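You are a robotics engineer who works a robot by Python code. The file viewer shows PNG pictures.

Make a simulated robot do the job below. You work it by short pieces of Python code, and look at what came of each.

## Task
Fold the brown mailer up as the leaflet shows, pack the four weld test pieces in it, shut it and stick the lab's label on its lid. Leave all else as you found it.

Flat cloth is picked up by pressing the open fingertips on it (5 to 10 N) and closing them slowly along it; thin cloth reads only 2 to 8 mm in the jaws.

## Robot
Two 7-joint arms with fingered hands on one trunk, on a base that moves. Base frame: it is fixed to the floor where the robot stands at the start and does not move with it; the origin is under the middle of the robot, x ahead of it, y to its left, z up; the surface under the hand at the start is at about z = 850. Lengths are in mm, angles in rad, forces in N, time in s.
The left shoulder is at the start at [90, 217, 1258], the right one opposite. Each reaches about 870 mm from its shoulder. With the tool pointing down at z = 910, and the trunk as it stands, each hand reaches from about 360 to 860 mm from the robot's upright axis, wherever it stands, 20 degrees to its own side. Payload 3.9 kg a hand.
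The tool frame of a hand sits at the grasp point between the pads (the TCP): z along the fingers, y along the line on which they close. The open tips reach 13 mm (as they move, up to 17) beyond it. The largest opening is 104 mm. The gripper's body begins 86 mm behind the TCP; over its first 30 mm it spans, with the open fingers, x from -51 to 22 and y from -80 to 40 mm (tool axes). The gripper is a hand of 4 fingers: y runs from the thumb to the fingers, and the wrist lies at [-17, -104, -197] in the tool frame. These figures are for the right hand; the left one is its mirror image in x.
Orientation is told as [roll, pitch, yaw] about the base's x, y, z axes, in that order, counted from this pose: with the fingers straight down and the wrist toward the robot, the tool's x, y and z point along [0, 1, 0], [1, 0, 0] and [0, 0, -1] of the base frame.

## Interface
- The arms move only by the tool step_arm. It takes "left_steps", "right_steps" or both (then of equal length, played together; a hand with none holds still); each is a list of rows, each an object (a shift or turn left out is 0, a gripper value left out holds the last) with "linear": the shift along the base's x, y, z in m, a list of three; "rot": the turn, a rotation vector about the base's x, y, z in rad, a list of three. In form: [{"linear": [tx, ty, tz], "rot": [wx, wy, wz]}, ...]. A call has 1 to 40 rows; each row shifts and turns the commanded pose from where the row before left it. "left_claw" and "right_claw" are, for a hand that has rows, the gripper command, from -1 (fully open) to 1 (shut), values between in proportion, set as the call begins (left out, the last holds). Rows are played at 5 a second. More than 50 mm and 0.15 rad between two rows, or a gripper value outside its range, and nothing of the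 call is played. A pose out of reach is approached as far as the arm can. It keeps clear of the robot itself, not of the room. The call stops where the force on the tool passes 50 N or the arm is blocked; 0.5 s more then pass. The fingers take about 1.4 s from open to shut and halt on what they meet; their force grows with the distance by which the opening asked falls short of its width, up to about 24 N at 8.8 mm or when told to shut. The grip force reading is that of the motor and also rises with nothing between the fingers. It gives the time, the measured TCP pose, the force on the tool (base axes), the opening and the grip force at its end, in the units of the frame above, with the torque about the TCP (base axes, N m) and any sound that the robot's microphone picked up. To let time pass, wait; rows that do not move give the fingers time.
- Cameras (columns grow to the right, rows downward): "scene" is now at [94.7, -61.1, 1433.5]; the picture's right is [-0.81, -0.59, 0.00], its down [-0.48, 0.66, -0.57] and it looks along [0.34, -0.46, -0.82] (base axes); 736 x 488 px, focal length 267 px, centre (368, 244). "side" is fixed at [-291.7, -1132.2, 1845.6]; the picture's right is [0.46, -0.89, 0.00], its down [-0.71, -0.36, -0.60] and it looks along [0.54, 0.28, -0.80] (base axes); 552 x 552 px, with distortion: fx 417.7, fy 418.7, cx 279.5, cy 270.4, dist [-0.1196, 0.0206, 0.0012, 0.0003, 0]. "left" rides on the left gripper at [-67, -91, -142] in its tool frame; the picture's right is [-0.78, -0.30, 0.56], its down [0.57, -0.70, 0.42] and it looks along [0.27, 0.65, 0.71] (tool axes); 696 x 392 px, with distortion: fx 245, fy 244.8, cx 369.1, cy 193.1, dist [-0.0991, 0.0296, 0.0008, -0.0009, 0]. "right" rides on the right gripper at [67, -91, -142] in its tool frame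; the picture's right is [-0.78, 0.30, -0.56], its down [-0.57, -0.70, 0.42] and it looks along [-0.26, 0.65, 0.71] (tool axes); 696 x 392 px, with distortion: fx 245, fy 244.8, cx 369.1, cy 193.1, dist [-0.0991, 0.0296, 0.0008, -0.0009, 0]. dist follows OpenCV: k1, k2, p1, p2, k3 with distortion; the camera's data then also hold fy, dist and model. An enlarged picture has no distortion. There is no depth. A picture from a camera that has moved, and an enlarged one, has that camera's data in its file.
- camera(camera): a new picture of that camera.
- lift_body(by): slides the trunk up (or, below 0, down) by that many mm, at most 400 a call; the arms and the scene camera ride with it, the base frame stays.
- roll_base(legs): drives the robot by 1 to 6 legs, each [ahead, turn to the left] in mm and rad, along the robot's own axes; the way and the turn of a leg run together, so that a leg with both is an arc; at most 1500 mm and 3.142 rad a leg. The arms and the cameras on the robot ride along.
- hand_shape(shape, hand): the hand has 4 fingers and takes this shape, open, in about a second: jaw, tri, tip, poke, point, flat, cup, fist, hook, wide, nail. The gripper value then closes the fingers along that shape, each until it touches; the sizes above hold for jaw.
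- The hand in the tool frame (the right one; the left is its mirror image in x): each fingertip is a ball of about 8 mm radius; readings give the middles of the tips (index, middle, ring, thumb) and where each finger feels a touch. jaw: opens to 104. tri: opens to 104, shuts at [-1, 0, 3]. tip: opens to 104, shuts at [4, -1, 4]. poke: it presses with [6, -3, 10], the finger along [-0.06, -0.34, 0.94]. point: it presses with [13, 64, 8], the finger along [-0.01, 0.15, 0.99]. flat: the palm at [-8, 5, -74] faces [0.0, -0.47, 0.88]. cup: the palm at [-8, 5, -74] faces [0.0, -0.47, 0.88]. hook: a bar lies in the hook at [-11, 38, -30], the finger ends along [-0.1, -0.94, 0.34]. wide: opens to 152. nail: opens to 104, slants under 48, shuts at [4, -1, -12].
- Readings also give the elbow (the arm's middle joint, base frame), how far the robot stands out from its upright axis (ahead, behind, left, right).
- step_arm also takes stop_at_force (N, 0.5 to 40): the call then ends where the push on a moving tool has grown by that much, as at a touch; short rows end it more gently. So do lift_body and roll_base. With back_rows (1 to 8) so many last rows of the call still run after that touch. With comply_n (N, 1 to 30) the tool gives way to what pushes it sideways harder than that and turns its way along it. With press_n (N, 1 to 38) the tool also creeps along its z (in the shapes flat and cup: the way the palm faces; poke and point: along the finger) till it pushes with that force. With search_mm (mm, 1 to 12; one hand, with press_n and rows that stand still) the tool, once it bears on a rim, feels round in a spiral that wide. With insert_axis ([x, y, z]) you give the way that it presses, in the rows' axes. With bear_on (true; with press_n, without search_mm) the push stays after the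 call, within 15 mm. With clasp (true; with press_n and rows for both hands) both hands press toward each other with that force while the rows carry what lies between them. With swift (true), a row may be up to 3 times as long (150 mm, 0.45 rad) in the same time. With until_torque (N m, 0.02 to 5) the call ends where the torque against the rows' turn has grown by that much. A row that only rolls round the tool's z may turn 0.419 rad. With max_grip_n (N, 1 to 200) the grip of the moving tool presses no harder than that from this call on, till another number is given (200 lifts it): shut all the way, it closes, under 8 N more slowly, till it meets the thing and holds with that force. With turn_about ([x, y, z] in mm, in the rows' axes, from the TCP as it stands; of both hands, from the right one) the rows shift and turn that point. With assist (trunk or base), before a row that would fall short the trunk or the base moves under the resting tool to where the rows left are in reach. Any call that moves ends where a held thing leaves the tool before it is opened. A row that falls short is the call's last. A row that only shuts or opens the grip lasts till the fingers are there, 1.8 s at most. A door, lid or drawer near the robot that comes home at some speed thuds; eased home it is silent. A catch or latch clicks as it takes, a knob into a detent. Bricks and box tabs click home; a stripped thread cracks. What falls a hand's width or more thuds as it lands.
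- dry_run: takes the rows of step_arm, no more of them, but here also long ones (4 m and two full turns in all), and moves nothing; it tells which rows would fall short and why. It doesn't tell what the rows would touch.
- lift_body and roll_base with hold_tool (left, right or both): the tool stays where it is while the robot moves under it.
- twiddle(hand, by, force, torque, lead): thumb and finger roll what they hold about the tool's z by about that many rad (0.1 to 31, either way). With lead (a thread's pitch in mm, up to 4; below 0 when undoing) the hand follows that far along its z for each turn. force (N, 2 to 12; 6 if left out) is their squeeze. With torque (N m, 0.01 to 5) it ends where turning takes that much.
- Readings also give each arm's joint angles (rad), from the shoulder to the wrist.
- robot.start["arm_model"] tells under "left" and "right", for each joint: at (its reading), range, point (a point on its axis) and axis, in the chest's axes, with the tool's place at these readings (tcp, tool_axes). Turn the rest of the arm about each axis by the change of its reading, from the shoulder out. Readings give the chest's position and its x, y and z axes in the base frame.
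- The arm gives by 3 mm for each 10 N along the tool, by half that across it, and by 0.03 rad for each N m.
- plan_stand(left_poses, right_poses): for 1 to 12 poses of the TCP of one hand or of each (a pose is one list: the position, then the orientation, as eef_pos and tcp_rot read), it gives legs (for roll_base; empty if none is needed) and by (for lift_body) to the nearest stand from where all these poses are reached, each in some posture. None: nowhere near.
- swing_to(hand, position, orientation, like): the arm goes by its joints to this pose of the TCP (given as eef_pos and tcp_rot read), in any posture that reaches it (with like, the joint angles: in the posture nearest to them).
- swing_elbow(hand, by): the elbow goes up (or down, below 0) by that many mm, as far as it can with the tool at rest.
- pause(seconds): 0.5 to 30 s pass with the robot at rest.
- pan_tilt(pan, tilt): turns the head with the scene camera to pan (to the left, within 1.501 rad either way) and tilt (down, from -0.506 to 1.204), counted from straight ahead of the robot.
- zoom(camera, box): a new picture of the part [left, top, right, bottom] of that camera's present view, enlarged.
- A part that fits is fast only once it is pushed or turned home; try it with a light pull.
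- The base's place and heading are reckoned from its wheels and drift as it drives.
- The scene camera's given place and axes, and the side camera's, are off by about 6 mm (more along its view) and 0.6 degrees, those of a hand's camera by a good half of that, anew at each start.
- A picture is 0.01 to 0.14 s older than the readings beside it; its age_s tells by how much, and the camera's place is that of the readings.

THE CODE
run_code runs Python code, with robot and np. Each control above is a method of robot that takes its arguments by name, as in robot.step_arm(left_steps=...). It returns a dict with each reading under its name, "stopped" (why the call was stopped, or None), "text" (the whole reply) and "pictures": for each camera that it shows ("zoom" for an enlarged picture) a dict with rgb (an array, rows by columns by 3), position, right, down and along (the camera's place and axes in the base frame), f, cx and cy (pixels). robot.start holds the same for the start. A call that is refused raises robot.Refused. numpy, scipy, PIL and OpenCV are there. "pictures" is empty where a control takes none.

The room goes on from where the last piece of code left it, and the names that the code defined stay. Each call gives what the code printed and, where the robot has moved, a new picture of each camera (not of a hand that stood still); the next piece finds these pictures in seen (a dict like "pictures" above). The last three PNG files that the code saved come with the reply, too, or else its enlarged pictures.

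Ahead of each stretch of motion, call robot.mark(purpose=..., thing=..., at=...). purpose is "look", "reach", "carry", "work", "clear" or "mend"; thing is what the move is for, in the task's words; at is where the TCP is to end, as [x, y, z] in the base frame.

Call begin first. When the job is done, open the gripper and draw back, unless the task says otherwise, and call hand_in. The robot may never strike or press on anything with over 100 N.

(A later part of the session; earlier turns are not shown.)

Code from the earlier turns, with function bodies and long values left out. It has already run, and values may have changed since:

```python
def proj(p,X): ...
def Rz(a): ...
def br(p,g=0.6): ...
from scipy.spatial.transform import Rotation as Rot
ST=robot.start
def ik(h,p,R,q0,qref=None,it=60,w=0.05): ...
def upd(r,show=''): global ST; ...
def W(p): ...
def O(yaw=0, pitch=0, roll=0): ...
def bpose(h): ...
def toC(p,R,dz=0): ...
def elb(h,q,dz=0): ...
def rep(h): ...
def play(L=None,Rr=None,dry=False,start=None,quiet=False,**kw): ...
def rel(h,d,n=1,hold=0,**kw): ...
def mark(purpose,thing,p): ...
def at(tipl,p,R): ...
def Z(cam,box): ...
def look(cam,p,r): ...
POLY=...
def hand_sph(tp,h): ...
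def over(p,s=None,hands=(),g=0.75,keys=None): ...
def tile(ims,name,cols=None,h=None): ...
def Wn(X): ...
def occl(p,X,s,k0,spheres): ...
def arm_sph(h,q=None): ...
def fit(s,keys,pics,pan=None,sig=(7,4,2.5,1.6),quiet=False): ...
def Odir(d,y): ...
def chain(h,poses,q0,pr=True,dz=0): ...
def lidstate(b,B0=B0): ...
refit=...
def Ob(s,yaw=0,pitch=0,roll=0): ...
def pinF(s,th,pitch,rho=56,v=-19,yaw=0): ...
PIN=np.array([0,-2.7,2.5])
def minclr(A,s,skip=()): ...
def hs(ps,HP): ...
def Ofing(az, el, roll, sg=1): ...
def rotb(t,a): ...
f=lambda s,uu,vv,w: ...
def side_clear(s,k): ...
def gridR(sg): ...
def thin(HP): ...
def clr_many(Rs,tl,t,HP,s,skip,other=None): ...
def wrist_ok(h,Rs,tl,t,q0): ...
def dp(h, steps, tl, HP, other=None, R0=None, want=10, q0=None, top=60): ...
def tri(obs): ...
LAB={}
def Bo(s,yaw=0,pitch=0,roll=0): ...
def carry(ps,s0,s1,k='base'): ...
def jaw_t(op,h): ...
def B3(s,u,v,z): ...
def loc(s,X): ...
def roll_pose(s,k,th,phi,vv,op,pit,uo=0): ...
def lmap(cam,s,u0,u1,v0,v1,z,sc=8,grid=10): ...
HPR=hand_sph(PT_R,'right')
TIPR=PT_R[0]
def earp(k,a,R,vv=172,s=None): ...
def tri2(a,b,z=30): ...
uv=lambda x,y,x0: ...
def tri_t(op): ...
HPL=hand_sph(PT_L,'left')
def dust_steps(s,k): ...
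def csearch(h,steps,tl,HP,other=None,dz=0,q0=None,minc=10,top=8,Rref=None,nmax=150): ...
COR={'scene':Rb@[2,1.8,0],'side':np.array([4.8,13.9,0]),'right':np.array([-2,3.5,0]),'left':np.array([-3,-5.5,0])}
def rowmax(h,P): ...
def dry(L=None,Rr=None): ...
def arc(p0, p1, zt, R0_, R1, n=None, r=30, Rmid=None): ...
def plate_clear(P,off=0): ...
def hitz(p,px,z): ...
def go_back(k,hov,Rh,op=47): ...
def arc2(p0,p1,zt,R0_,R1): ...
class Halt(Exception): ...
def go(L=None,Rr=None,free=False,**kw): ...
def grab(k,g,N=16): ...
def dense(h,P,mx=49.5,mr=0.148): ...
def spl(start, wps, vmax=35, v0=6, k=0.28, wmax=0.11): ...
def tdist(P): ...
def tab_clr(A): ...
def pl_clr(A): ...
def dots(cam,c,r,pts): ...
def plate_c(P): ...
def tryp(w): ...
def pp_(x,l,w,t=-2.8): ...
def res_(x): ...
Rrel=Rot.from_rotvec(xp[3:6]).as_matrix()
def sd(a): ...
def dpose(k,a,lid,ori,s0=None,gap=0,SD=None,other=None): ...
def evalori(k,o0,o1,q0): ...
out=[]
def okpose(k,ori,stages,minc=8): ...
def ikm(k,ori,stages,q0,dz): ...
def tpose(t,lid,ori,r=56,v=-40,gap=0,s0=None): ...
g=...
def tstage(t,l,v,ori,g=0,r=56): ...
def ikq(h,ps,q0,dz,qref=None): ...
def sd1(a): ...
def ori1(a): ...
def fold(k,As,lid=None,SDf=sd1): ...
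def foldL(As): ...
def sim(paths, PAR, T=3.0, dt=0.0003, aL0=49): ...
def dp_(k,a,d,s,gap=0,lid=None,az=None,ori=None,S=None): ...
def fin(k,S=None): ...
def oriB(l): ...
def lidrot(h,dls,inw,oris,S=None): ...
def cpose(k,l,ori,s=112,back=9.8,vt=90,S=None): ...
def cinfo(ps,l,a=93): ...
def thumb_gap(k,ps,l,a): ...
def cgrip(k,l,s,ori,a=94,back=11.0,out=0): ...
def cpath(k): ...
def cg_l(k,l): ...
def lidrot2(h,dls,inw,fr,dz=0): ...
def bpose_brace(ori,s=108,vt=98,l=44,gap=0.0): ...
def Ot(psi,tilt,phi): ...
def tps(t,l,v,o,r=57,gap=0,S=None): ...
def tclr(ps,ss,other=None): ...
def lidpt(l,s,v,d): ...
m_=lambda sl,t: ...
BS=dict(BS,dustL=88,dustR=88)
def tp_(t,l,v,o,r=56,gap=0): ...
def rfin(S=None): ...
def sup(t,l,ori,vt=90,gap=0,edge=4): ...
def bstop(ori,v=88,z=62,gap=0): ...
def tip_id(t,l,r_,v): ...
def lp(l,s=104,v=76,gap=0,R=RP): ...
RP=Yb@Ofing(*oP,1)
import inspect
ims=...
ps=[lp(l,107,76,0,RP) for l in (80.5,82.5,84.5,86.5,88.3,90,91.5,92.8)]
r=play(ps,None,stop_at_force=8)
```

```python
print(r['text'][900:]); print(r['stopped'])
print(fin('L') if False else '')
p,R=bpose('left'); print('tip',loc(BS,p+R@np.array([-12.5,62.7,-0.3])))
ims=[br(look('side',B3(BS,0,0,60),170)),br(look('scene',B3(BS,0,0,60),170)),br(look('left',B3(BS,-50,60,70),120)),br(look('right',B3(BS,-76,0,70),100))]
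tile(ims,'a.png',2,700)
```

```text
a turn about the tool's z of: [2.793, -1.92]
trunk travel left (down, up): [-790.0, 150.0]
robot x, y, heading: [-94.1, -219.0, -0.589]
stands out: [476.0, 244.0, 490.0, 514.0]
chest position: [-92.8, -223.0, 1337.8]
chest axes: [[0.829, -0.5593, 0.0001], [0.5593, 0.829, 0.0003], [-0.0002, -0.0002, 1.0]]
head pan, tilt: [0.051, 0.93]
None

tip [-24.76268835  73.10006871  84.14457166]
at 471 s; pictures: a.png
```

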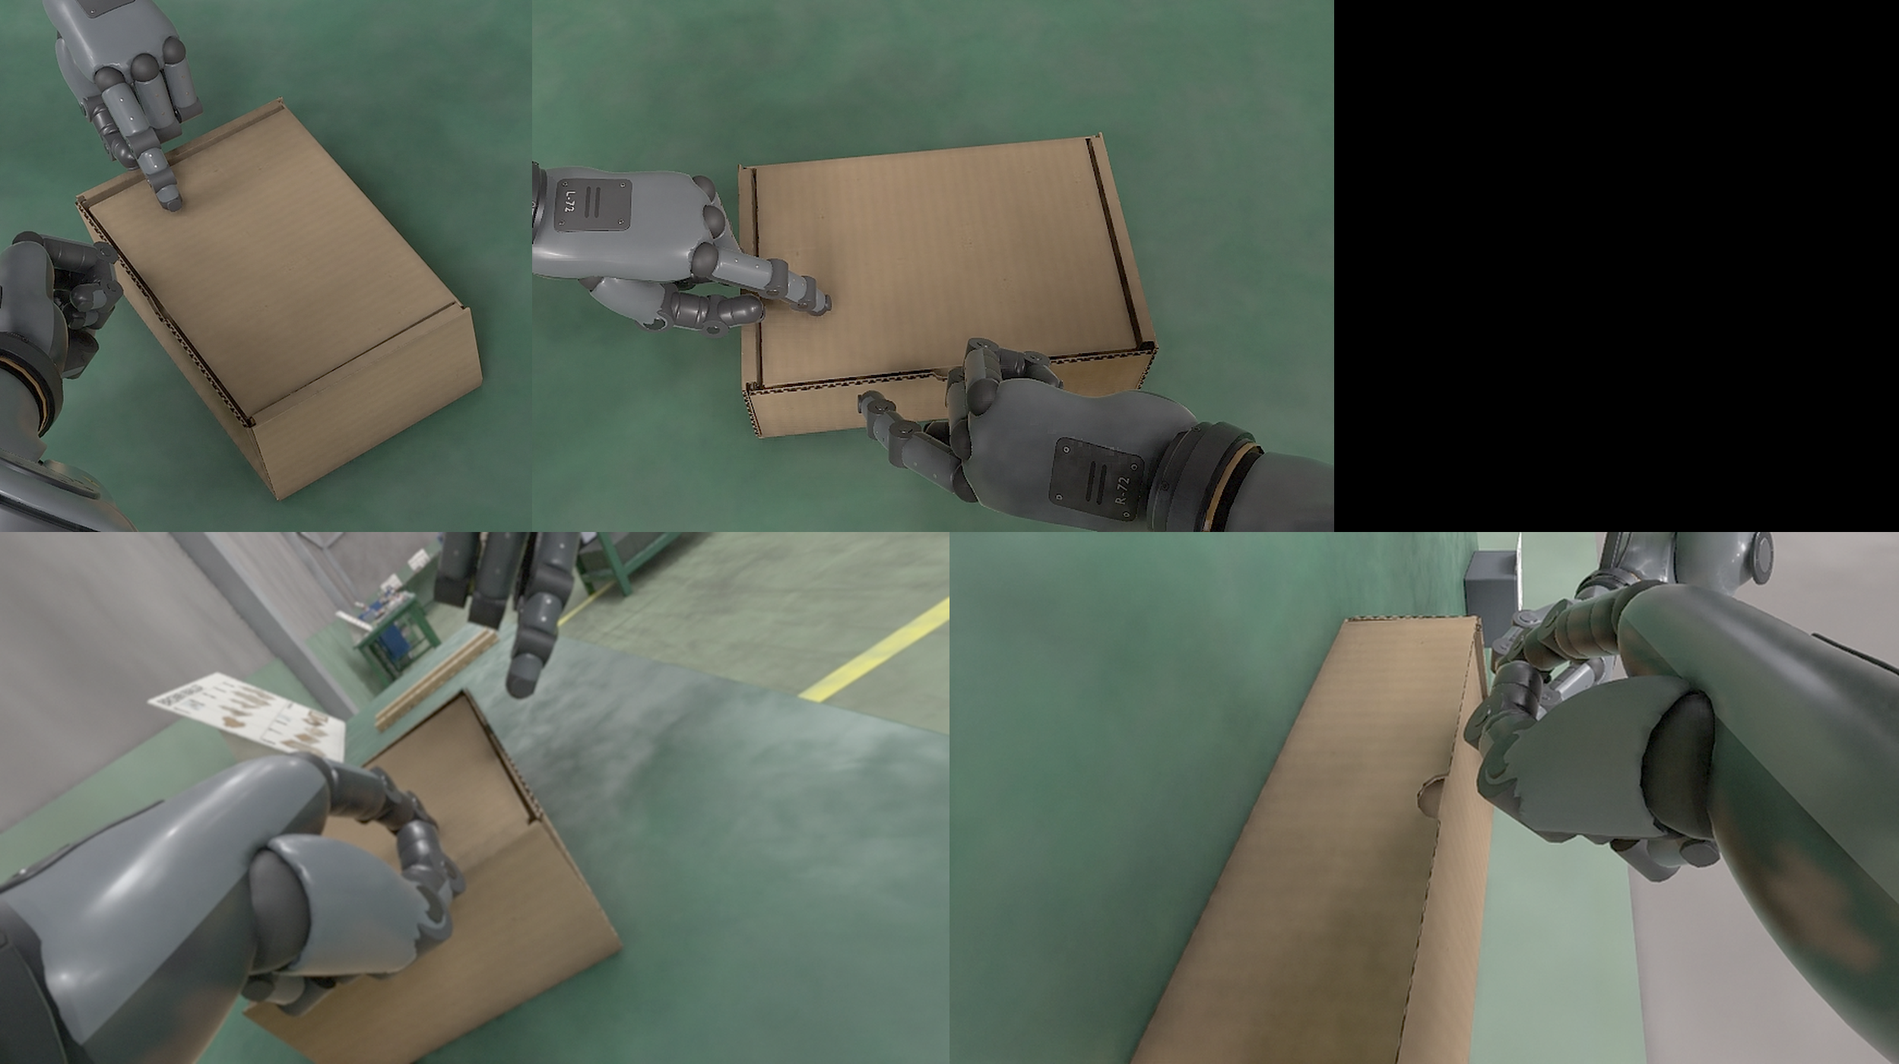

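```python
BS['lid']=90; BS['tuck']=90
for k in ('lid','tuck','dustL','front','sideL','inL'):
    print(k, np.round(POLY[k],0).tolist() if k in POLY else None)
print(refit(['u','v','yaw','lid'],r=190))
print(BS)
```

```text
lid [[154.0, -110.0], [154.0, 110.0], [304.0, 110.0], [304.0, -110.0]]
tuck [[304, -105], [356, -105], [370, -99], [376, -85], [376, 85], [370, 99], [356, 105], [304, 105]]
dustL [[157.0, 110.0], [159.0, 122.0], [166.0, 135.0], [180.0, 151.0], [198.0, 165.0], [220.0, 179.0], [272.0, 179.0], [297.0, 110.0]]
front [[-155.0, -118.0], [-155.0, 118.0], [-76.0, 118.0], [-76.0, -118.0]]
sideL [[-78.0, 120.0], [-78.0, 200.0], [78.0, 200.0], [78.0, 120.0]]
inL [[-74, 206], [-71, 283], [71, 283], [74, 206]]
{'u': 5.9, 'v': -29.0, 'yaw': 9.2, 'lid': 92.3} n 1450 med 0.5
None
{'u': 5.9, 'v': -29.0, 'yaw': 9.2, 'front': 89.6, 'back': 89.6, 'lid': 92.3, 'dustL': 88, 'tuck': 90, 'dustR': 88, 'ebL': 90, 'efL': 90, 'z': 0, 'pitch': 0, 'roll': 0, 'sideL': 90, 'inL': 180, 'ebR': 90, 'efR': 90, 'sideR': 90, 'inR': 180}
at 471 s; pictures: a.png
```

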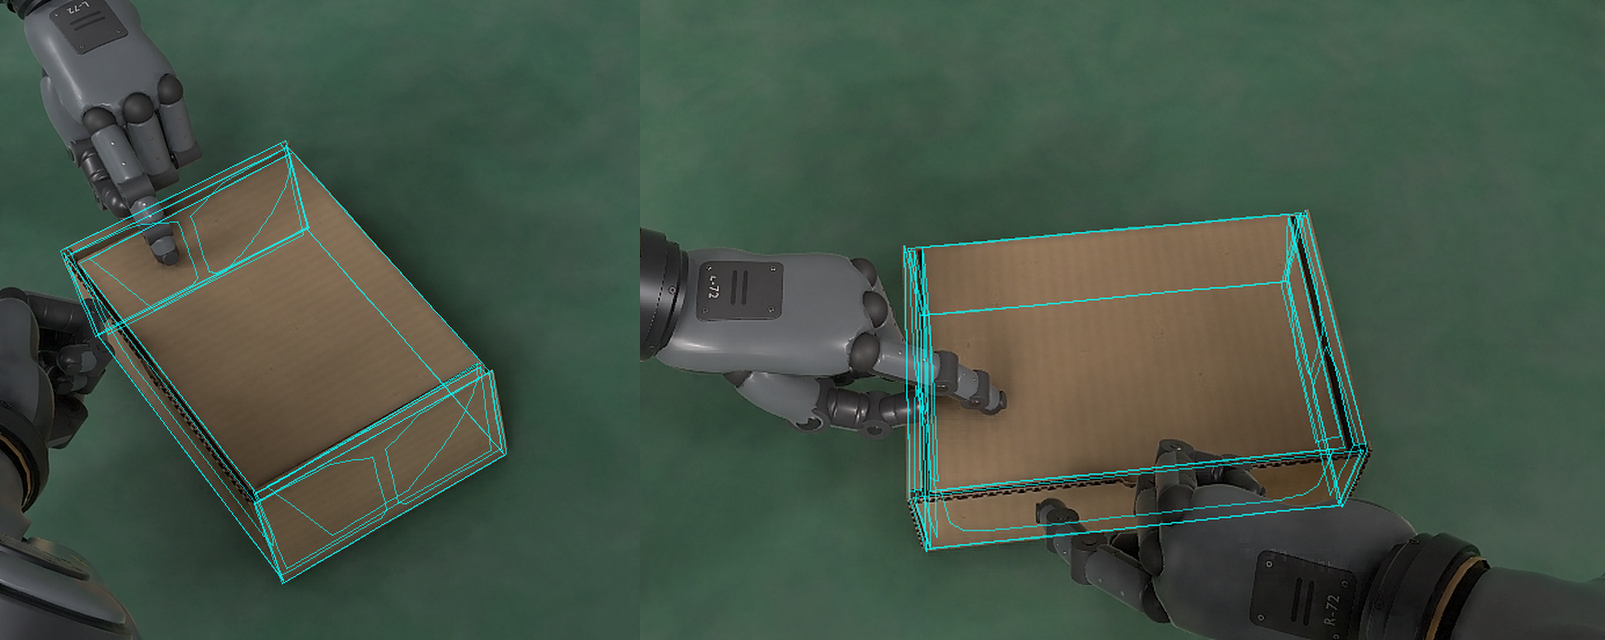

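```python
ims=[br(look('side',np.array([80,530,50]),110),0.8),br(look('scene',np.array([80,530,50]),110),0.8),br(look('right',np.array([60,530,50]),110),0.8)]
tile(ims,'a.png',3,640)
z1=Z('scene',[515,115,660,235])
from PIL import Image
Image.fromarray(z1['rgb']).resize((1450,1200)).save('b.png')
```

```text
at 471 s; pictures: a.png, b.png
```

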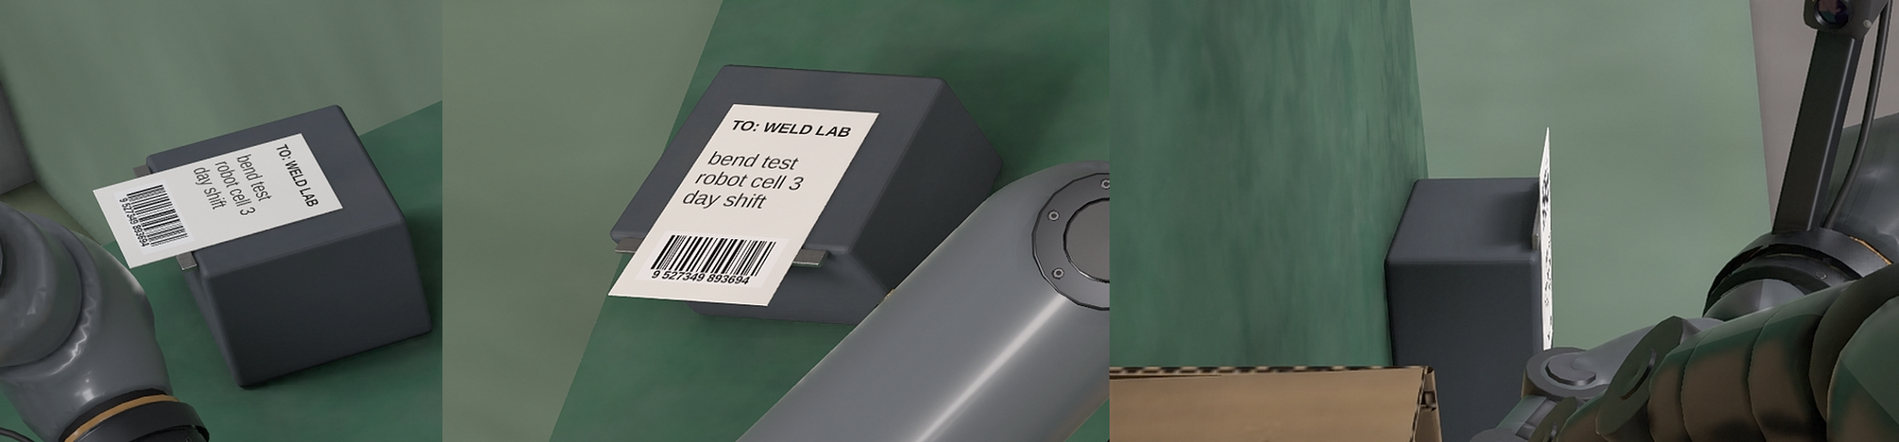

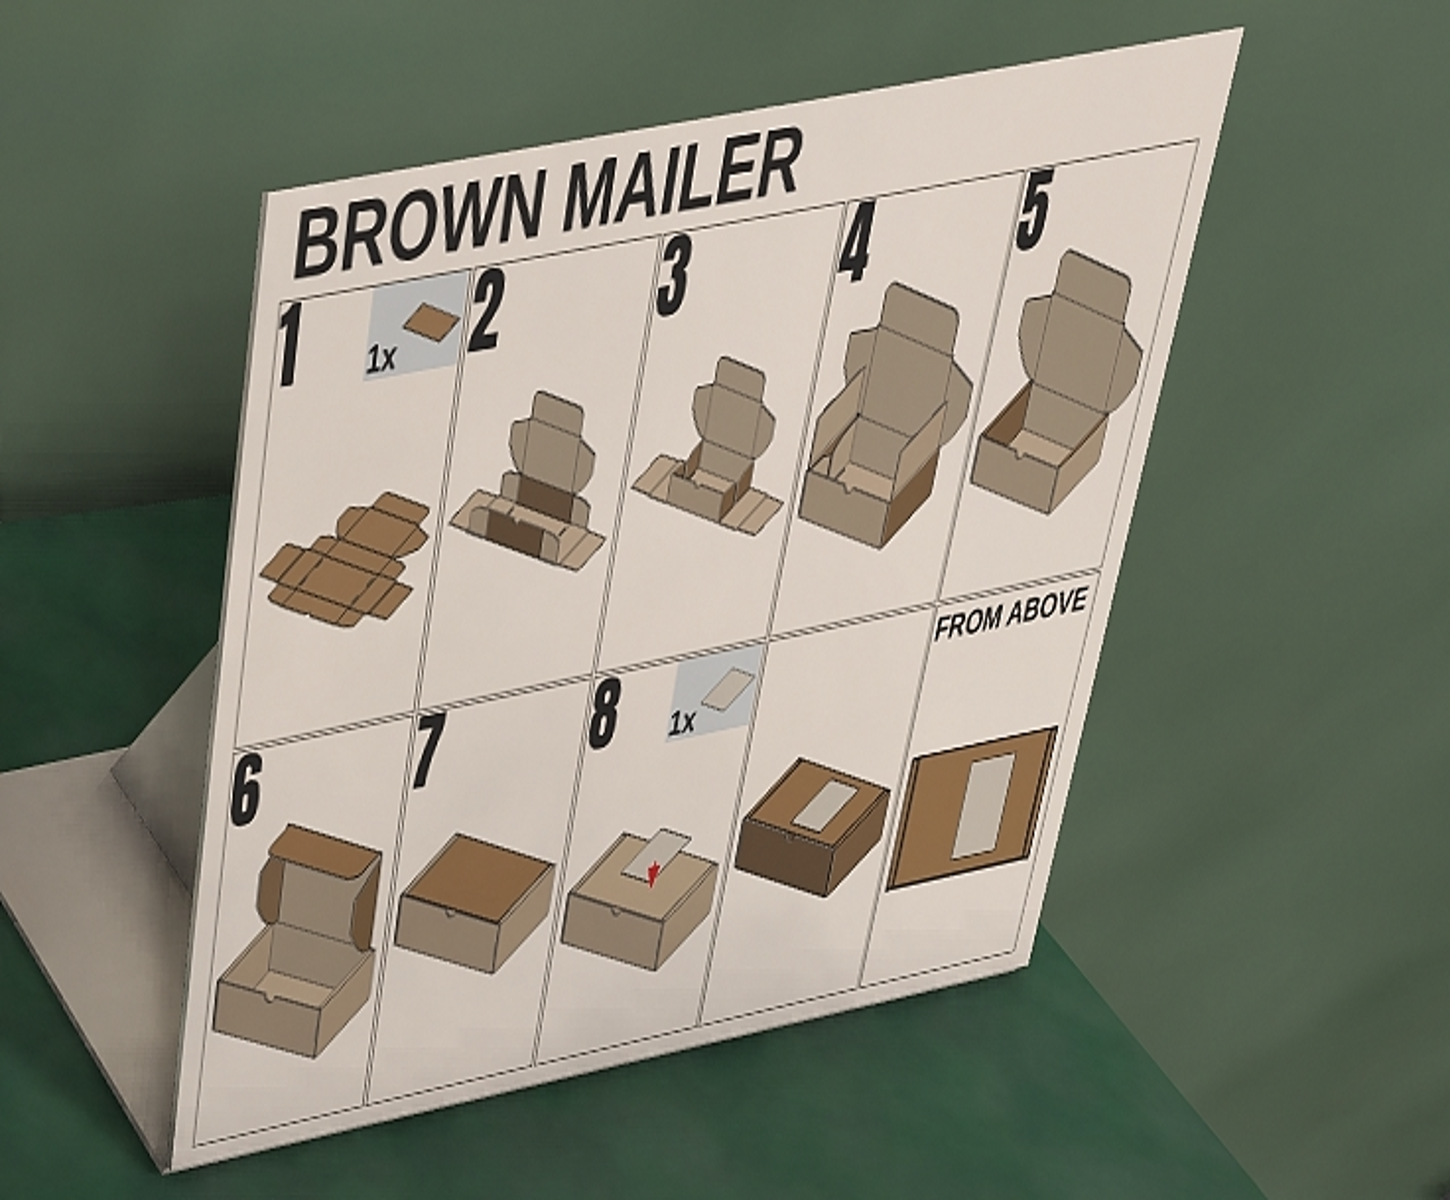

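```python
import cv2
from scipy.optimize import least_squares
def quad(pic,thr=None):
    g=pic['rgb'].astype(float).min(axis=2)
    t=thr or (np.percentile(g,99)*0.72)
    m=(g>t).astype(np.uint8)
    cs,_=cv2.findContours(m,cv2.RETR_EXTERNAL,cv2.CHAIN_APPROX_NONE)
    c=max(cs,key=cv2.contourArea); hull=cv2.convexHull(c)
    for e in np.arange(1,30,0.5):
        q=cv2.approxPolyDP(hull,e,True)
        if len(q)<=4: break
    q=q[:,0].astype(float); P=c[:,0].astype(float); L=[]
    for i in range(4):
        a,b=q[i],q[(i+1)%4]; d=(b-a)/np.linalg.norm(b-a); n=np.array([-d[1],d[0]])
        s=(P-a)@d/np.linalg.norm(b-a); k=(abs((P-a)@n)<3)&(s>0.08)&(s<0.92)
        c0=P[k].mean(0); dd=np.linalg.svd(P[k]-c0)[2][0]; nn=np.array([-dd[1],dd[0]])
        if nn@(c0-q.mean(0))<0: nn=-nn
        L.append((nn,nn@c0+0.5))
    return np.array([np.linalg.solve(np.array([L[i-1][0],L[i][0]]),[L[i-1][1],L[i][1]]) for i in range(4)])
pS=look('side',np.array([80,530,70]),80); pC=look('scene',np.array([80,530,70]),80)
qS,qC=quad(pS),quad(pC)
print(hitz(pS,qS[0],70), proj(pS,W(np.array([80,530,70]))))
for p,q in ((pS,qS),(pC,qC)):
    print(np.round([hitz(p,x,70) for x in q],1))
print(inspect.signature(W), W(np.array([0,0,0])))
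print(tri_t(104),tri_t(20),tri_t(0))
print([ (j['range']) for j in robot.start['arm_model']['left']['joints']] if 'joints' in robot.start['arm_model']['left'] else robot.start['arm_model']['left'].keys())
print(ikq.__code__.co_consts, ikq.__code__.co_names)
print(COR)
```

```text
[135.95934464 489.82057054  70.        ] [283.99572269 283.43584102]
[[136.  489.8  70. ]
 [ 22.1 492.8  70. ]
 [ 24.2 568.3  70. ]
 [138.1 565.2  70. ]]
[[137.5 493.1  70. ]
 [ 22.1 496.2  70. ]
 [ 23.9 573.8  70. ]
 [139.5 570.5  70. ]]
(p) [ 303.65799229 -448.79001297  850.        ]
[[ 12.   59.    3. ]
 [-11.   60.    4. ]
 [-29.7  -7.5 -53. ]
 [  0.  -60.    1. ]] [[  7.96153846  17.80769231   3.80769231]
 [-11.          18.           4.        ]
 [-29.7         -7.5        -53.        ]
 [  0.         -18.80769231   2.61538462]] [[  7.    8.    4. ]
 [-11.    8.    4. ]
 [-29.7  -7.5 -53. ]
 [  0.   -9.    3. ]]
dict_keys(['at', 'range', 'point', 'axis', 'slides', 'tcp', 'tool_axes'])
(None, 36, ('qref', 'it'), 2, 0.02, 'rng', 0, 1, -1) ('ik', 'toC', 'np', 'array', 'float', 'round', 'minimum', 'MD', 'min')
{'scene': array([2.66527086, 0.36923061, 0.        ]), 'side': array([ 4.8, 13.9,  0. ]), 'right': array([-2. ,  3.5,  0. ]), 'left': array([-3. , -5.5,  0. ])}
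at 471 s; pictures: 1406_zoom.png, 1408_zoom.png
```

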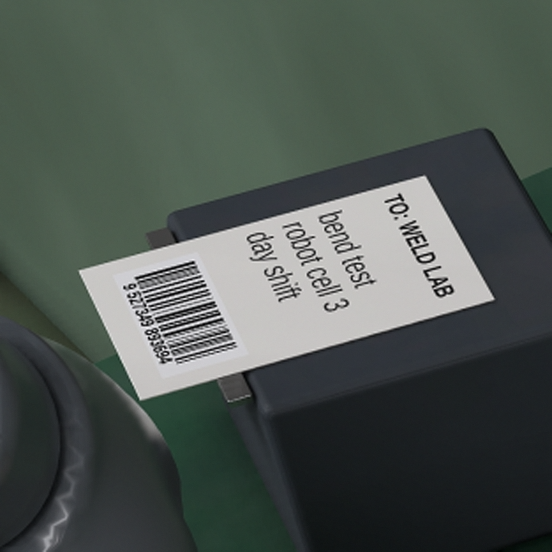

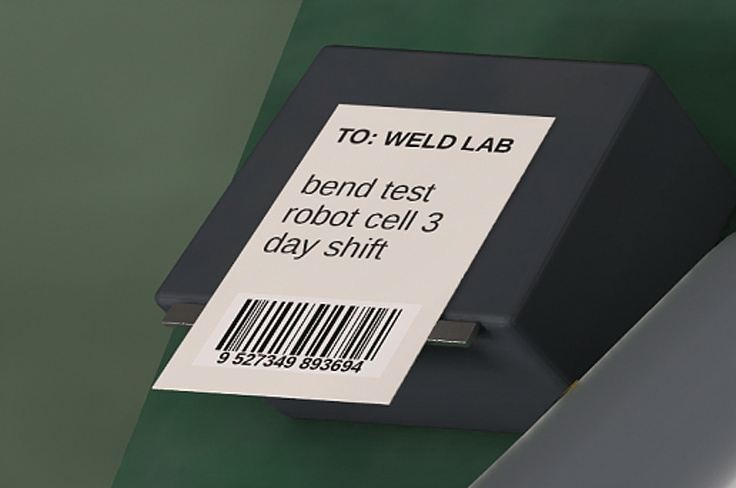

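```python
print(robot.start['arm_model']['left']['range'])
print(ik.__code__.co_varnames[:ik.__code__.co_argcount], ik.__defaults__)
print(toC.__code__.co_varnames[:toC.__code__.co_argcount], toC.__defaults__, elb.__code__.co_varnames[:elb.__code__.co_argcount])
Yb=Rz(BS['yaw']); print(Yb)
ub=Yb[:,0]; vb=Yb[:,1]
def Opin(psi,th,up):
    a,b=np.radians([psi,th]); z=np.array([np.cos(a)*np.cos(b),np.sin(a)*np.cos(b),-np.sin(b)])
    y=np.array([np.cos(a)*np.sin(b),np.sin(a)*np.sin(b),np.cos(b)])*up
    return np.column_stack([np.cross(y,z),y,z])
print(np.round(Opin(0,20,1),2), np.round(O(0,-70,0),2))
q0=np.array(ST['left_joint angles']) if 'left_joint angles' in ST else None
print(q0)
out=ikq('left',[bpose('left')],q0,0); print(out)
```

```text
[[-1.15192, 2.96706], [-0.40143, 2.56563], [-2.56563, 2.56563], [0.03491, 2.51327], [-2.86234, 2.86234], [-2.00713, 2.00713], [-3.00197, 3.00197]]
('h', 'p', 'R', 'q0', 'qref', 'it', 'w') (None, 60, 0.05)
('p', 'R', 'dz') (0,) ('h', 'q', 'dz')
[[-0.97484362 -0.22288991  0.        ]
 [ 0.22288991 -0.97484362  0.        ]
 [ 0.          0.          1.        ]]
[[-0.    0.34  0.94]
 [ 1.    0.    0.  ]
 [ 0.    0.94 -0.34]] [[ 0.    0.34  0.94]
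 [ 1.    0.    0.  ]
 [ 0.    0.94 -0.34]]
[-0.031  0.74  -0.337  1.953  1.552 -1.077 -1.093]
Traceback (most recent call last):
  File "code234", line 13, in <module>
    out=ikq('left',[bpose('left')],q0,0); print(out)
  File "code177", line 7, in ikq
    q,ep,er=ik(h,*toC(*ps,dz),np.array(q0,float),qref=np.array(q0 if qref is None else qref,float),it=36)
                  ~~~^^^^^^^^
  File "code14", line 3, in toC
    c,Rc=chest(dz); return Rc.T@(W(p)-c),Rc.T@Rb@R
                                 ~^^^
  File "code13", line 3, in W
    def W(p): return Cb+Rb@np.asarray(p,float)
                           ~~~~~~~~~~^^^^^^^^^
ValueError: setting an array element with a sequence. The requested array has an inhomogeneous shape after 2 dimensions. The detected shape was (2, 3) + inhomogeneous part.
at 471 s; pictures: none, as the robot has not moved
```

```python
Yb=Rz(np.radians(BS['yaw'])); ub=Yb[:,0]; vb=Yb[:,1]
print(ikq('left',bpose('left'),q0,0))
rng_=np.random.default_rng(0)
RG=np.array(robot.start['arm_model']['left']['range'])
def sols(ps,n=14,dz=0):
    res=[]
    for i in range(n):
        qi=np.array([rng_.uniform(-0.3,1.2),rng_.uniform(0.1,1.2),rng_.uniform(-1.2,0.6),rng_.uniform(1.2,2.2),rng_.uniform(-2.6,2.6),rng_.uniform(-1.5,1.5),rng_.uniform(-2.7,2.7)])
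        q,m=ikq('left',ps,qi,dz)
        if m>0.05: res.append((m,q))
    res.sort(key=lambda x:-x[0]); return res
for up,th in ((-1,0),(-1,15),(1,25)):
  for psi in (0,-25):
    for nm,p,dy in (('disp',np.array([31,532,71]),-1.5),('box',B3(BS,-49,-20,100),BS['yaw'])):
        s=sols((p,Opin(psi+dy,th+(10 if nm=='box' and up<0 else 0),up)))
        print(up,th,psi,nm,len(s))
        for m,q in s[:4]: print('    ',m,np.round(q,2),np.round(elb('left',q,0)))
```

```text
(array([-0.02720938,  0.73691067, -0.33920396,  1.94566399,  1.55255826,
       -1.07701388, -1.09622381]), 0.57)
-1 0 0 disp 12
     0.87 [ 0.46  1.58 -1.47  1.33 -1.99 -0.42  0.57] [[-325.  473.  475.]
 [-166.  520.  176.]]
     0.85 [-0.3   0.53  0.42  1.28 -1.62  0.67 -1.19] [[-449.  344.  251.]
 [-166.  520.  175.]]
     0.84 [-0.31  0.55  0.4   1.28 -1.6   0.66 -1.19] [[-451.  347.  253.]
 [-166.  520.  175.]]
     0.76 [-0.39  0.85  0.04  1.3  -1.09  0.38 -1.3 ] [[-460.  404.  307.]
 [-166.  520.  175.]]
-1 0 0 box 6
     0.46 [ 0.09  0.18 -1.26  1.79 -0.61 -1.55 -1.7 ] [[-349.  212.  200.]
 [-210. -101.  237.]]
     0.43 [-0.16  0.03 -1.1   1.75 -0.82 -1.38 -1.9 ] [[-418.  170.  200.]
 [-210. -101.  237.]]
     0.35 [-0.32 -0.05 -0.81  2.02  2.36  1.28  0.79] [[-455.  148.  208.]
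 [-210. -101.  237.]]
     0.22 [-0.49 -0.18 -0.77  2.03  2.27  1.14  0.66] [[-492.  109.  228.]
 [-210. -101.  237.]]
-1 0 -25 disp 10
     0.91 [-0.17  0.67  0.45  1.32  1.55 -1.09  1.87] [[-406.  378.  269.]
 [-152.  605.  176.]]
     0.87 [-0.15  0.74  0.31  0.91 -1.28  1.05 -1.71] [[-398.  390.  279.]
 [-152.  605.  175.]]
     0.78 [-0.09  0.54  0.6   1.32  1.37 -1.22  1.85] [[-388.  352.  248.]
 [-152.  605.  176.]]
     0.64 [ 0.03  1.41 -1.01  1.2   0.4   0.67 -2.36] [[-366.  469.  417.]
 [-152.  605.  175.]]
-1 0 -25 box 2
     0.46 [ 0.38  0.58 -1.49  2.05 -0.33 -1.32 -1.71] [[-269.  316.  252.]
 [-213.  -25.  237.]]
     0.44 [ 0.63  0.63 -1.68  2.07 -0.23 -1.36 -1.5 ] [[-210.  317.  289.]
 [-213.  -25.  237.]]
-1 15 0 disp 11
     0.93 [-0.17  1.54 -0.75  1.59  0.17  0.01 -1.82] [[-387.  477.  457.]
 [-132.  519.  223.]]
     0.84 [-0.32  1.34 -0.35  1.37 -1.07  0.3  -0.81] [[-414.  467.  411.]
 [-132.  520.  223.]]
     0.8 [-0.35  1.23 -0.19  1.35 -1.28  0.4  -0.72] [[-426.  459.  389.]
 [-132.  520.  223.]]
     0.79 [-0.36  1.07  0.01  1.34 -1.53  0.55 -0.68] [[-439.  441.  354.]
 [-132.  520.  223.]]
-1 15 0 box 9
     0.46 [ 1.26  0.4  -1.62  1.82 -2.41  1.46  2.  ] [[ -90.  211.  415.]
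 [-169.  -95.  278.]]
     0.32 [ 0.13  0.14 -1.16  1.88 -0.31 -1.69 -1.83] [[-335.  199.  202.]
 [-169.  -95.  278.]]
     0.29 [ 0.65  0.39 -1.49  1.99  0.18 -1.71 -1.31] [[-195.  253.  272.]
 [-169.  -95.  278.]]
     0.28 [ 0.31  0.25 -1.27  1.92 -0.13 -1.73 -1.64] [[-283.  228.  218.]
 [-169.  -95.  278.]]
-1 15 -25 disp 14
     1.04 [ 0.1   1.53 -1.06  1.27  0.01  0.53 -1.95] [[-357.  475.  452.]
 [-122.  590.  223.]]
     1.03 [ 0.11  1.53 -1.07  1.27  0.02  0.53 -1.96] [[-356.  475.  453.]
 [-122.  590.  223.]]
     0.98 [ 0.19  1.56 -1.19  1.3   0.12  0.52 -2.02] [[-349.  476.  461.]
 [-122.  590.  223.]]
     0.96 [-0.19  1.26 -0.38  1.11 -0.75  0.71 -1.55] [[-395.  460.  387.]
 [-122.  590.  223.]]
-1 15 -25 box 3
     0.37 [ 0.57  0.59 -1.47  2.14  0.12 -1.47 -1.74] [[-217.  309.  279.]
 [-173.  -36.  278.]]
     0.1 [-0.52 -0.25 -0.56  2.14  2.76  1.29 -0.1 ] [[-493.   96.  233.]
 [-173.  -36.  278.]]
     0.09 [ 0.64  0.6  -1.17  2.05 -2.77  1.44  1.14] [[-194.  308.  297.]
 [-173.  -36.  278.]]
1 25 0 disp 12
     0.98 [-0.17  0.87 -0.39  1.04  0.72  1.03  0.27] [[-405.  401.  291.]
 [-191.  555.   59.]]
     0.98 [-0.17  0.88 -0.41  1.05  0.74  1.03  0.26] [[-404.  403.  293.]
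 [-191.  555.   59.]]
     0.92 [-0.13  0.99 -0.6   1.09  0.97  1.09  0.18] [[-394.  421.  314.]
 [-191.  555.   59.]]
     0.87 [-0.14  0.57  0.1   0.9   0.04  1.    0.56] [[-399.  346.  244.]
 [-191.  555.   59.]]
1 25 0 box 9
     0.54 [ 0.03  0.24 -1.23  1.37 -1.73 -1.47  2.03] [[-367.  230.  201.]
 [-261.  -75.   88.]]
     0.54 [-0.2   0.13 -0.97  1.38 -2.05 -1.25  2.1 ] [[-429.  202.  201.]
 [-261.  -75.   88.]]
     0.53 [-0.21  0.13 -0.96  1.38 -2.07 -1.24  2.11] [[-432.  200.  201.]
 [-261.  -75.   88.]]
     0.5 [ 0.07  0.26 -1.28  1.37 -1.68 -1.51  2.02] [[-355.  233.  202.]
 [-261.  -75.   88.]]
1 25 -25 disp 0
1 25 -25 box 9
     0.63 [-0.44  0.23 -0.88  1.87  0.77  0.62 -0.95] [[-500.  225.  222.]
 [-249.   20.   88.]]
     0.56 [ 0.21  0.62 -1.42  1.95  1.57  1.23 -1.27] [[-317.  330.  243.]
 [-249.   20.   88.]]
     0.55 [ 0.48  0.59 -1.7   1.56 -1.45 -1.46  2.25] [[-249.  315.  262.]
 [-249.   20.   88.]]
     0.38 [-0.32  0.32 -0.74  1.62 -2.48 -0.73  2.56] [[-462.  258.  216.]
 [-249.   20.   88.]]
at 471 s; pictures: none, as the robot has not moved
```

```python
MIR=np.array([-1,1,1])
def triL(op): return tri_t(op)*MIR
HT0=hand_sph(triL(0),'left'); HT30=hand_sph(triL(30),'left')
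print(np.round(HT0,0).tolist())
BS['lid']=91
PSI=-20
def labframe(yaw,tilt):   # label axes: x long (toward far end), y left, z normal
    return Rz(np.radians(yaw))@Rot.from_euler('y',tilt,degrees=True).as_matrix()
Rrel=Opin(PSI,0,-1)
PIN=np.array([1.5,0,3.6])   # pinch point in the tool frame (left)
def holdpose(Lc,yaw,tilt,pin=np.array([-47.5,0,0]),Rr=None):
    F=labframe(yaw,tilt); R=F@(Rrel if Rr is None else Rr); return at(PIN,Lc+F@pin,R)
g=holdpose(np.array([80.5,531,71]),-1.5,0)
print('disp: table clr open30',tab_clr(hs(g,HT30)))
for tilt in (10,13,16,19,22):
    F=labframe(BS['yaw'],tilt); far=B3(BS,57,-20,79.5); Lc=far-F@np.array([57,0,0])
    ps=holdpose(Lc,BS['yaw'],tilt)
    print(tilt,np.round(loc(BS,ps[0])),minclr(hs(ps,HT0),BS),minclr(hs(ps,hand_sph(triL(10),'left')),BS), ikq('left',ps,np.array([0.45,0.55,-1.45,2.05,-0.1,-1.4,-1.7]),0))
qr=np.array(ST['right_joint angles'])
for yaw in (45,60,75,90):
  for pit,ro in ((-12,0),(-12,-15),(0,-15)):
    R=Yb@O(yaw,pit,ro)
    o=[]
    for (u,v) in ((45,-20),(-48,10),(-48,-50),(48,10)):
        ps=at(TIPR,B3(BS,u,v,87),R); q,m=ikq('right',ps,qr,0); o.append(m)
    print(yaw,pit,ro,o,np.round(q,2),minclr(hs(at(TIPR,B3(BS,45,-20,89),R),HPR),BS))
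```

```text
Traceback (most recent call last):
  File "code236", line 4, in <module>
    print(np.round(HT0,0).tolist())
          ~~~~~~~~^^^^^^^
ValueError: setting an array element with a sequence. The requested array has an inhomogeneous shape after 2 dimensions. The detected shape was (3, 111) + inhomogeneous part.
at 471 s; pictures: none, as the robot has not moved
```

```python
print([type(x) for x in HT0],[np.shape(x) for x in HT0])
BS['lid']=91
PSI=-20
def labframe(yaw,tilt):   # label axes: x long (toward far end), y left, z normal
    return Rz(np.radians(yaw))@Rot.from_euler('y',tilt,degrees=True).as_matrix()
Rrel=Opin(PSI,0,-1)
PIN=np.array([1.5,0,3.6])   # pinch point in the tool frame (left)
def holdpose(Lc,yaw,tilt,pin=np.array([-47.5,0,0]),Rr=None):
    F=labframe(yaw,tilt); R=F@(Rrel if Rr is None else Rr); return at(PIN,Lc+F@pin,R)
g=holdpose(np.array([80.5,531,71]),-1.5,0)
print('disp: table clr open30',tab_clr(hs(g,HT30)))
for tilt in (10,13,16,19,22):
    F=labframe(BS['yaw'],tilt); far=B3(BS,57,-20,79.5); Lc=far-F@np.array([57,0,0])
    ps=holdpose(Lc,BS['yaw'],tilt)
    print(tilt,np.round(loc(BS,ps[0])),minclr(hs(ps,HT0),BS),minclr(hs(ps,hand_sph(triL(10),'left')),BS), ikq('left',ps,np.array([0.45,0.55,-1.45,2.05,-0.1,-1.4,-1.7]),0))
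qr=np.array(ST['right_joint angles'])
for yaw in (45,60,75,90):
  for pit,ro in ((-12,0),(-12,-15),(0,-15)):
    R=Yb@O(yaw,pit,ro)
    o=[]
    for (u,v) in ((45,-20),(-48,10),(-48,-50),(48,10)):
        ps=at(TIPR,B3(BS,u,v,87),R); q,m=ikq('right',ps,qr,0); o.append(m)
    print(yaw,pit,ro,o,np.round(q,2),minclr(hs(at(TIPR,B3(BS,45,-20,89),R),HPR),BS))
```

```text
[<class 'numpy.ndarray'>, <class 'numpy.ndarray'>, <class 'numpy.ndarray'>] [(111, 3), (111,), (111,)]
disp: table clr open30 (17.8, 'mid')
10 [-49. -17.  98.] (-9.7, 'tuck-idx') (-8.9, 'tuck-idx') (array([ 0.40646158,  0.57019705, -1.51197886,  2.0350066 , -0.3415452 ,
       -1.3469524 , -1.57422291]), 0.48)
13 [-48. -17. 104.] (-7.3, 'front-idx') (-8.9, 'lid-idx') (array([ 0.41075058,  0.57586145, -1.47962149,  2.07591027, -0.26321682,
       -1.36295547, -1.60852098]), 0.44)
16 [-46. -17. 109.] (-2.4, 'front-idx') (-4.8, 'front-idx') (array([ 0.41724808,  0.58009357, -1.44530074,  2.11273569, -0.18170004,
       -1.3811367 , -1.63952446]), 0.4)
19 [-45. -17. 114.] (4.3, 'front-idx') (1.2, 'front-idx') (array([ 0.42538454,  0.58289402, -1.40855374,  2.14512905, -0.09742081,
       -1.40091989, -1.66761375]), 0.37)
22 [-43. -17. 120.] (11.3, 'front-idx') (8.0, 'front-idx') (array([ 0.43457953,  0.58417441, -1.36905825,  2.17273093, -0.01084884,
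       -1.42188052, -1.69329522]), 0.34)
45 -12 0 [0.71, 0.43, 0.48, 0.64] [ 1.16  1.02 -1.93  1.81 -0.65 -0.2   2.02] (0.7, 'lid-idxtip')
45 -12 -15 [0.51, 0.32, 0.35, 0.51] [ 1.23  0.97 -2.05  1.95 -0.44 -0.6   1.7 ] (0.7, 'lid-idxtip')
45 0 -15 [0.27, 0.22, 0.23, 0.32] [ 1.54  0.85 -2.24  2.02 -0.   -0.61  1.56] (0.7, 'lid-idxtip')
60 -12 0 [0.87, 0.58, -1, 0.88] [ 0.98  1.01 -1.66  1.64 -0.65  0.2   1.74] (0.7, 'lid-idxtip')
60 -12 -15 [0.74, 0.45, 0.51, 0.64] [ 1.18  1.02 -1.92  1.78 -0.83 -0.19  1.89] (0.7, 'lid-idxtip')
60 0 -15 [0.23, 0.19, 0.15, 0.22] [ 1.65  0.83 -2.35  1.85 -0.43 -0.26  1.85] (0.7, 'lid-idxtip')
75 -12 0 [-1, 0.72, -1, -1] [ 1.75  0.63 -2.54  1.68 -1.44 -0.48  2.97] (0.7, 'lid-idxtip')
75 -12 -15 [-1, 0.59, 0.03, 0.89] [ 0.92  1.   -1.56  1.62 -0.73  0.23  1.45] (0.7, 'lid-idxtip')
75 0 -15 [0.62, 0.24, 0.46, 0.55] [ 1.41  0.93 -2.02  1.66 -0.84  0.13  1.87] (0.7, 'lid-idxtip')
90 -12 0 [-1, -1, -1, -1] [ 1.76  0.57 -2.54  1.63 -1.64 -0.51  2.97] (0.7, 'lid-idxtip')
90 -12 -15 [-1, -1, -1, -1] [ 1.75  0.59 -2.54  1.57 -1.71 -0.57  2.97] (0.7, 'lid-idxtip')
90 0 -15 [0.8, 0.62, 0.67, 0.77] [ 1.24  0.91 -1.79  1.5  -0.76  0.44  1.48] (0.7, 'lid-idxtip')
at 471 s; pictures: none, as the robot has not moved
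```

```python
p0,Rl0=bpose('left')
Lc0=np.array([80.5,531,71])+np.array([3.5,-2.5,0])*0
g=holdpose(Lc0,-1.5,0)
pre=(g[0]+np.array([-42,2,0]),g[1])
from scipy.spatial.transform import Slerp
SL=Slerp([0,1],Rot.from_matrix([Rl0,g[1]]))
print('total rot',np.degrees((Rot.from_matrix(g[1])*Rot.from_matrix(Rl0).inv()).magnitude()))
w1=(p0+np.array([0,6,22]),Rl0); w2=(np.array([-28,165,125]),m_(SL,0.1))
P1=spl((p0,Rl0),[w1,w2],vmax=30)
P2=spl(w2,[(np.array([-35,310,150]),m_(SL,0.5)),(np.array([-32,460,105]),m_(SL,0.87)),pre],vmax=40,wmax=0.13)
print(len(P1),len(P2))
print(dry(P1+P2,None))
print([minclr(hs(p,HPL),BS) for p in P1])
HT104=hand_sph(triL(104),'left')
print(minclr(hs(w2,HT104),BS),[round(tab_clr(hs(p,HT30))[0]) for p in P2])
q=q0.copy()
for p in (P1+P2)[::3]+[pre,g]:
    q,m=ikq('left',p,q,0); print(np.round(q,2),m,np.round(elb('left',q,0)[0]))
```

```text
total rot 149.7165834618479
9 26
['every row is in reach']
True
[(3.3, 'lid-idxtip'), (11.6, 'lid-idxtip'), (20.2, 'lid-idxtip'), (28.6, 'lid-idxtip'), (37.5, 'lid-idxtip'), (41.2, 'inL-idxtip'), (44.4, 'spL-idxtip'), (47.0, 'spL-idxtip'), (49.6, 'sideL-idxtip')]
(47.6, 'spL-idxtip') [111, 113, 116, 119, 123, 126, 128, 128, 128, 127, 126, 124, 121, 115, 107, 97, 88, 76, 64, 54, 45, 37, 30, 25, 21, 18]
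[-0.03  0.75 -0.33  1.96  1.56 -1.08 -1.08] 0.55 [-366.  377.  268.]
[-0.04  0.8  -0.28  2.04  1.57 -1.12 -1.07] 0.47 [-368.  390.  279.]
[-0.06  0.88 -0.2   2.1   1.59 -1.17 -1.15] 0.41 [-373.  408.  298.]
[-0.08  0.92 -0.16  2.11  1.61 -1.2  -1.22] 0.4 [-378.  415.  307.]
[-0.11  0.95 -0.12  2.15  1.59 -1.21 -1.3 ] 0.36 [-384.  422.  316.]
[-0.2   1.03 -0.04  2.23  1.54 -1.22 -1.5 ] 0.28 [-403.  436.  337.]
[-0.37  1.08  0.09  2.3   1.44 -1.17 -1.84] 0.21 [-440.  443.  359.]
[-0.57  1.07  0.21  2.31  1.32 -1.06 -2.25] 0.2 [-482.  439.  373.]
[-0.7   1.02  0.25  2.23  1.27 -0.87 -2.74] 0.26 [-515.  427.  378.]
[-0.8   1.76 -0.23  1.98  1.01  0.21 -2.5 ] 0.35 [-409.  474.  532.]
[-0.44  1.58 -0.62  1.64  0.66  0.42 -2.48] 0.52 [-415.  477.  474.]
[-0.28  1.48 -0.75  1.42  0.54  0.55 -2.49] 0.52 [-407.  474.  440.]
[-0.25  1.46 -0.78  1.38  0.52  0.58 -2.49] 0.51 [-405.  473.  434.]
[-0.08  1.41 -0.88  1.28  0.44  0.56 -2.38] 0.62 [-380.  470.  418.]
at 471 s; pictures: scene, side
```

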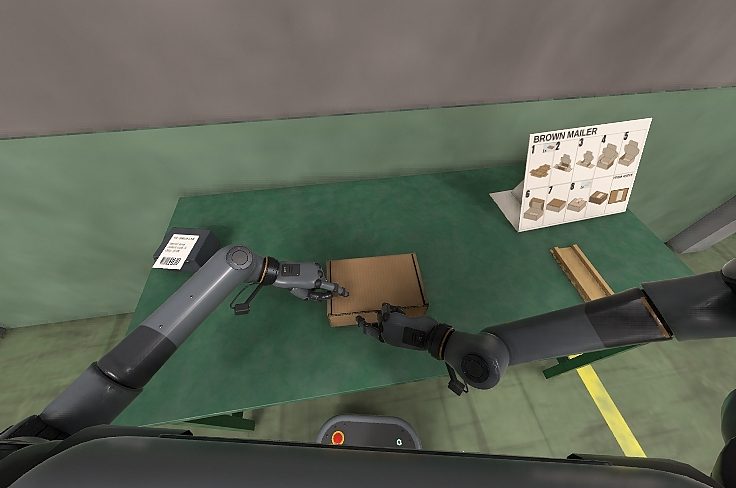

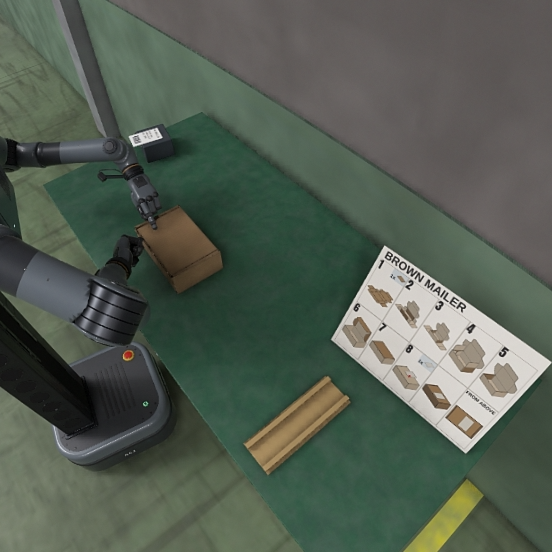

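```python
def place(tilt,up=0,du=0,dv=0):
    F=labframe(BS['yaw'],tilt); far=B3(BS,57+du,-20+dv,79.5+up); return holdpose(far-F@np.array([57,0,0]),BS['yaw'],tilt)
lift=(g[0]+np.array([-30,0,30]),g[1])
P3=spl(g,[lift,(np.array([-10,330,170]),place(12)[1]),place(18,45),place(20)],vmax=40)
chain=(P1+P2)[2::3]+[pre,g]+P3[2::3]+[P3[-1]]
print(len(chain)); ok=dry(chain,None)
if ok:
    mark('clear','mailer lid',w2[0])
    r=go(P1,None)
    r=upd(robot.hand_shape(shape='tri',hand='left')); print(rep('left'))
```

```text
22
['left hand would fall short: row 16 (row 16: joint 7 at its end (1 is at the shoulder); short by 87.0 mm and 0.105 rad; another posture of the arm reaches the last pose; with assist the robot looks for a place from which the rows are in reach)']
at 471 s; pictures: scene, side
```

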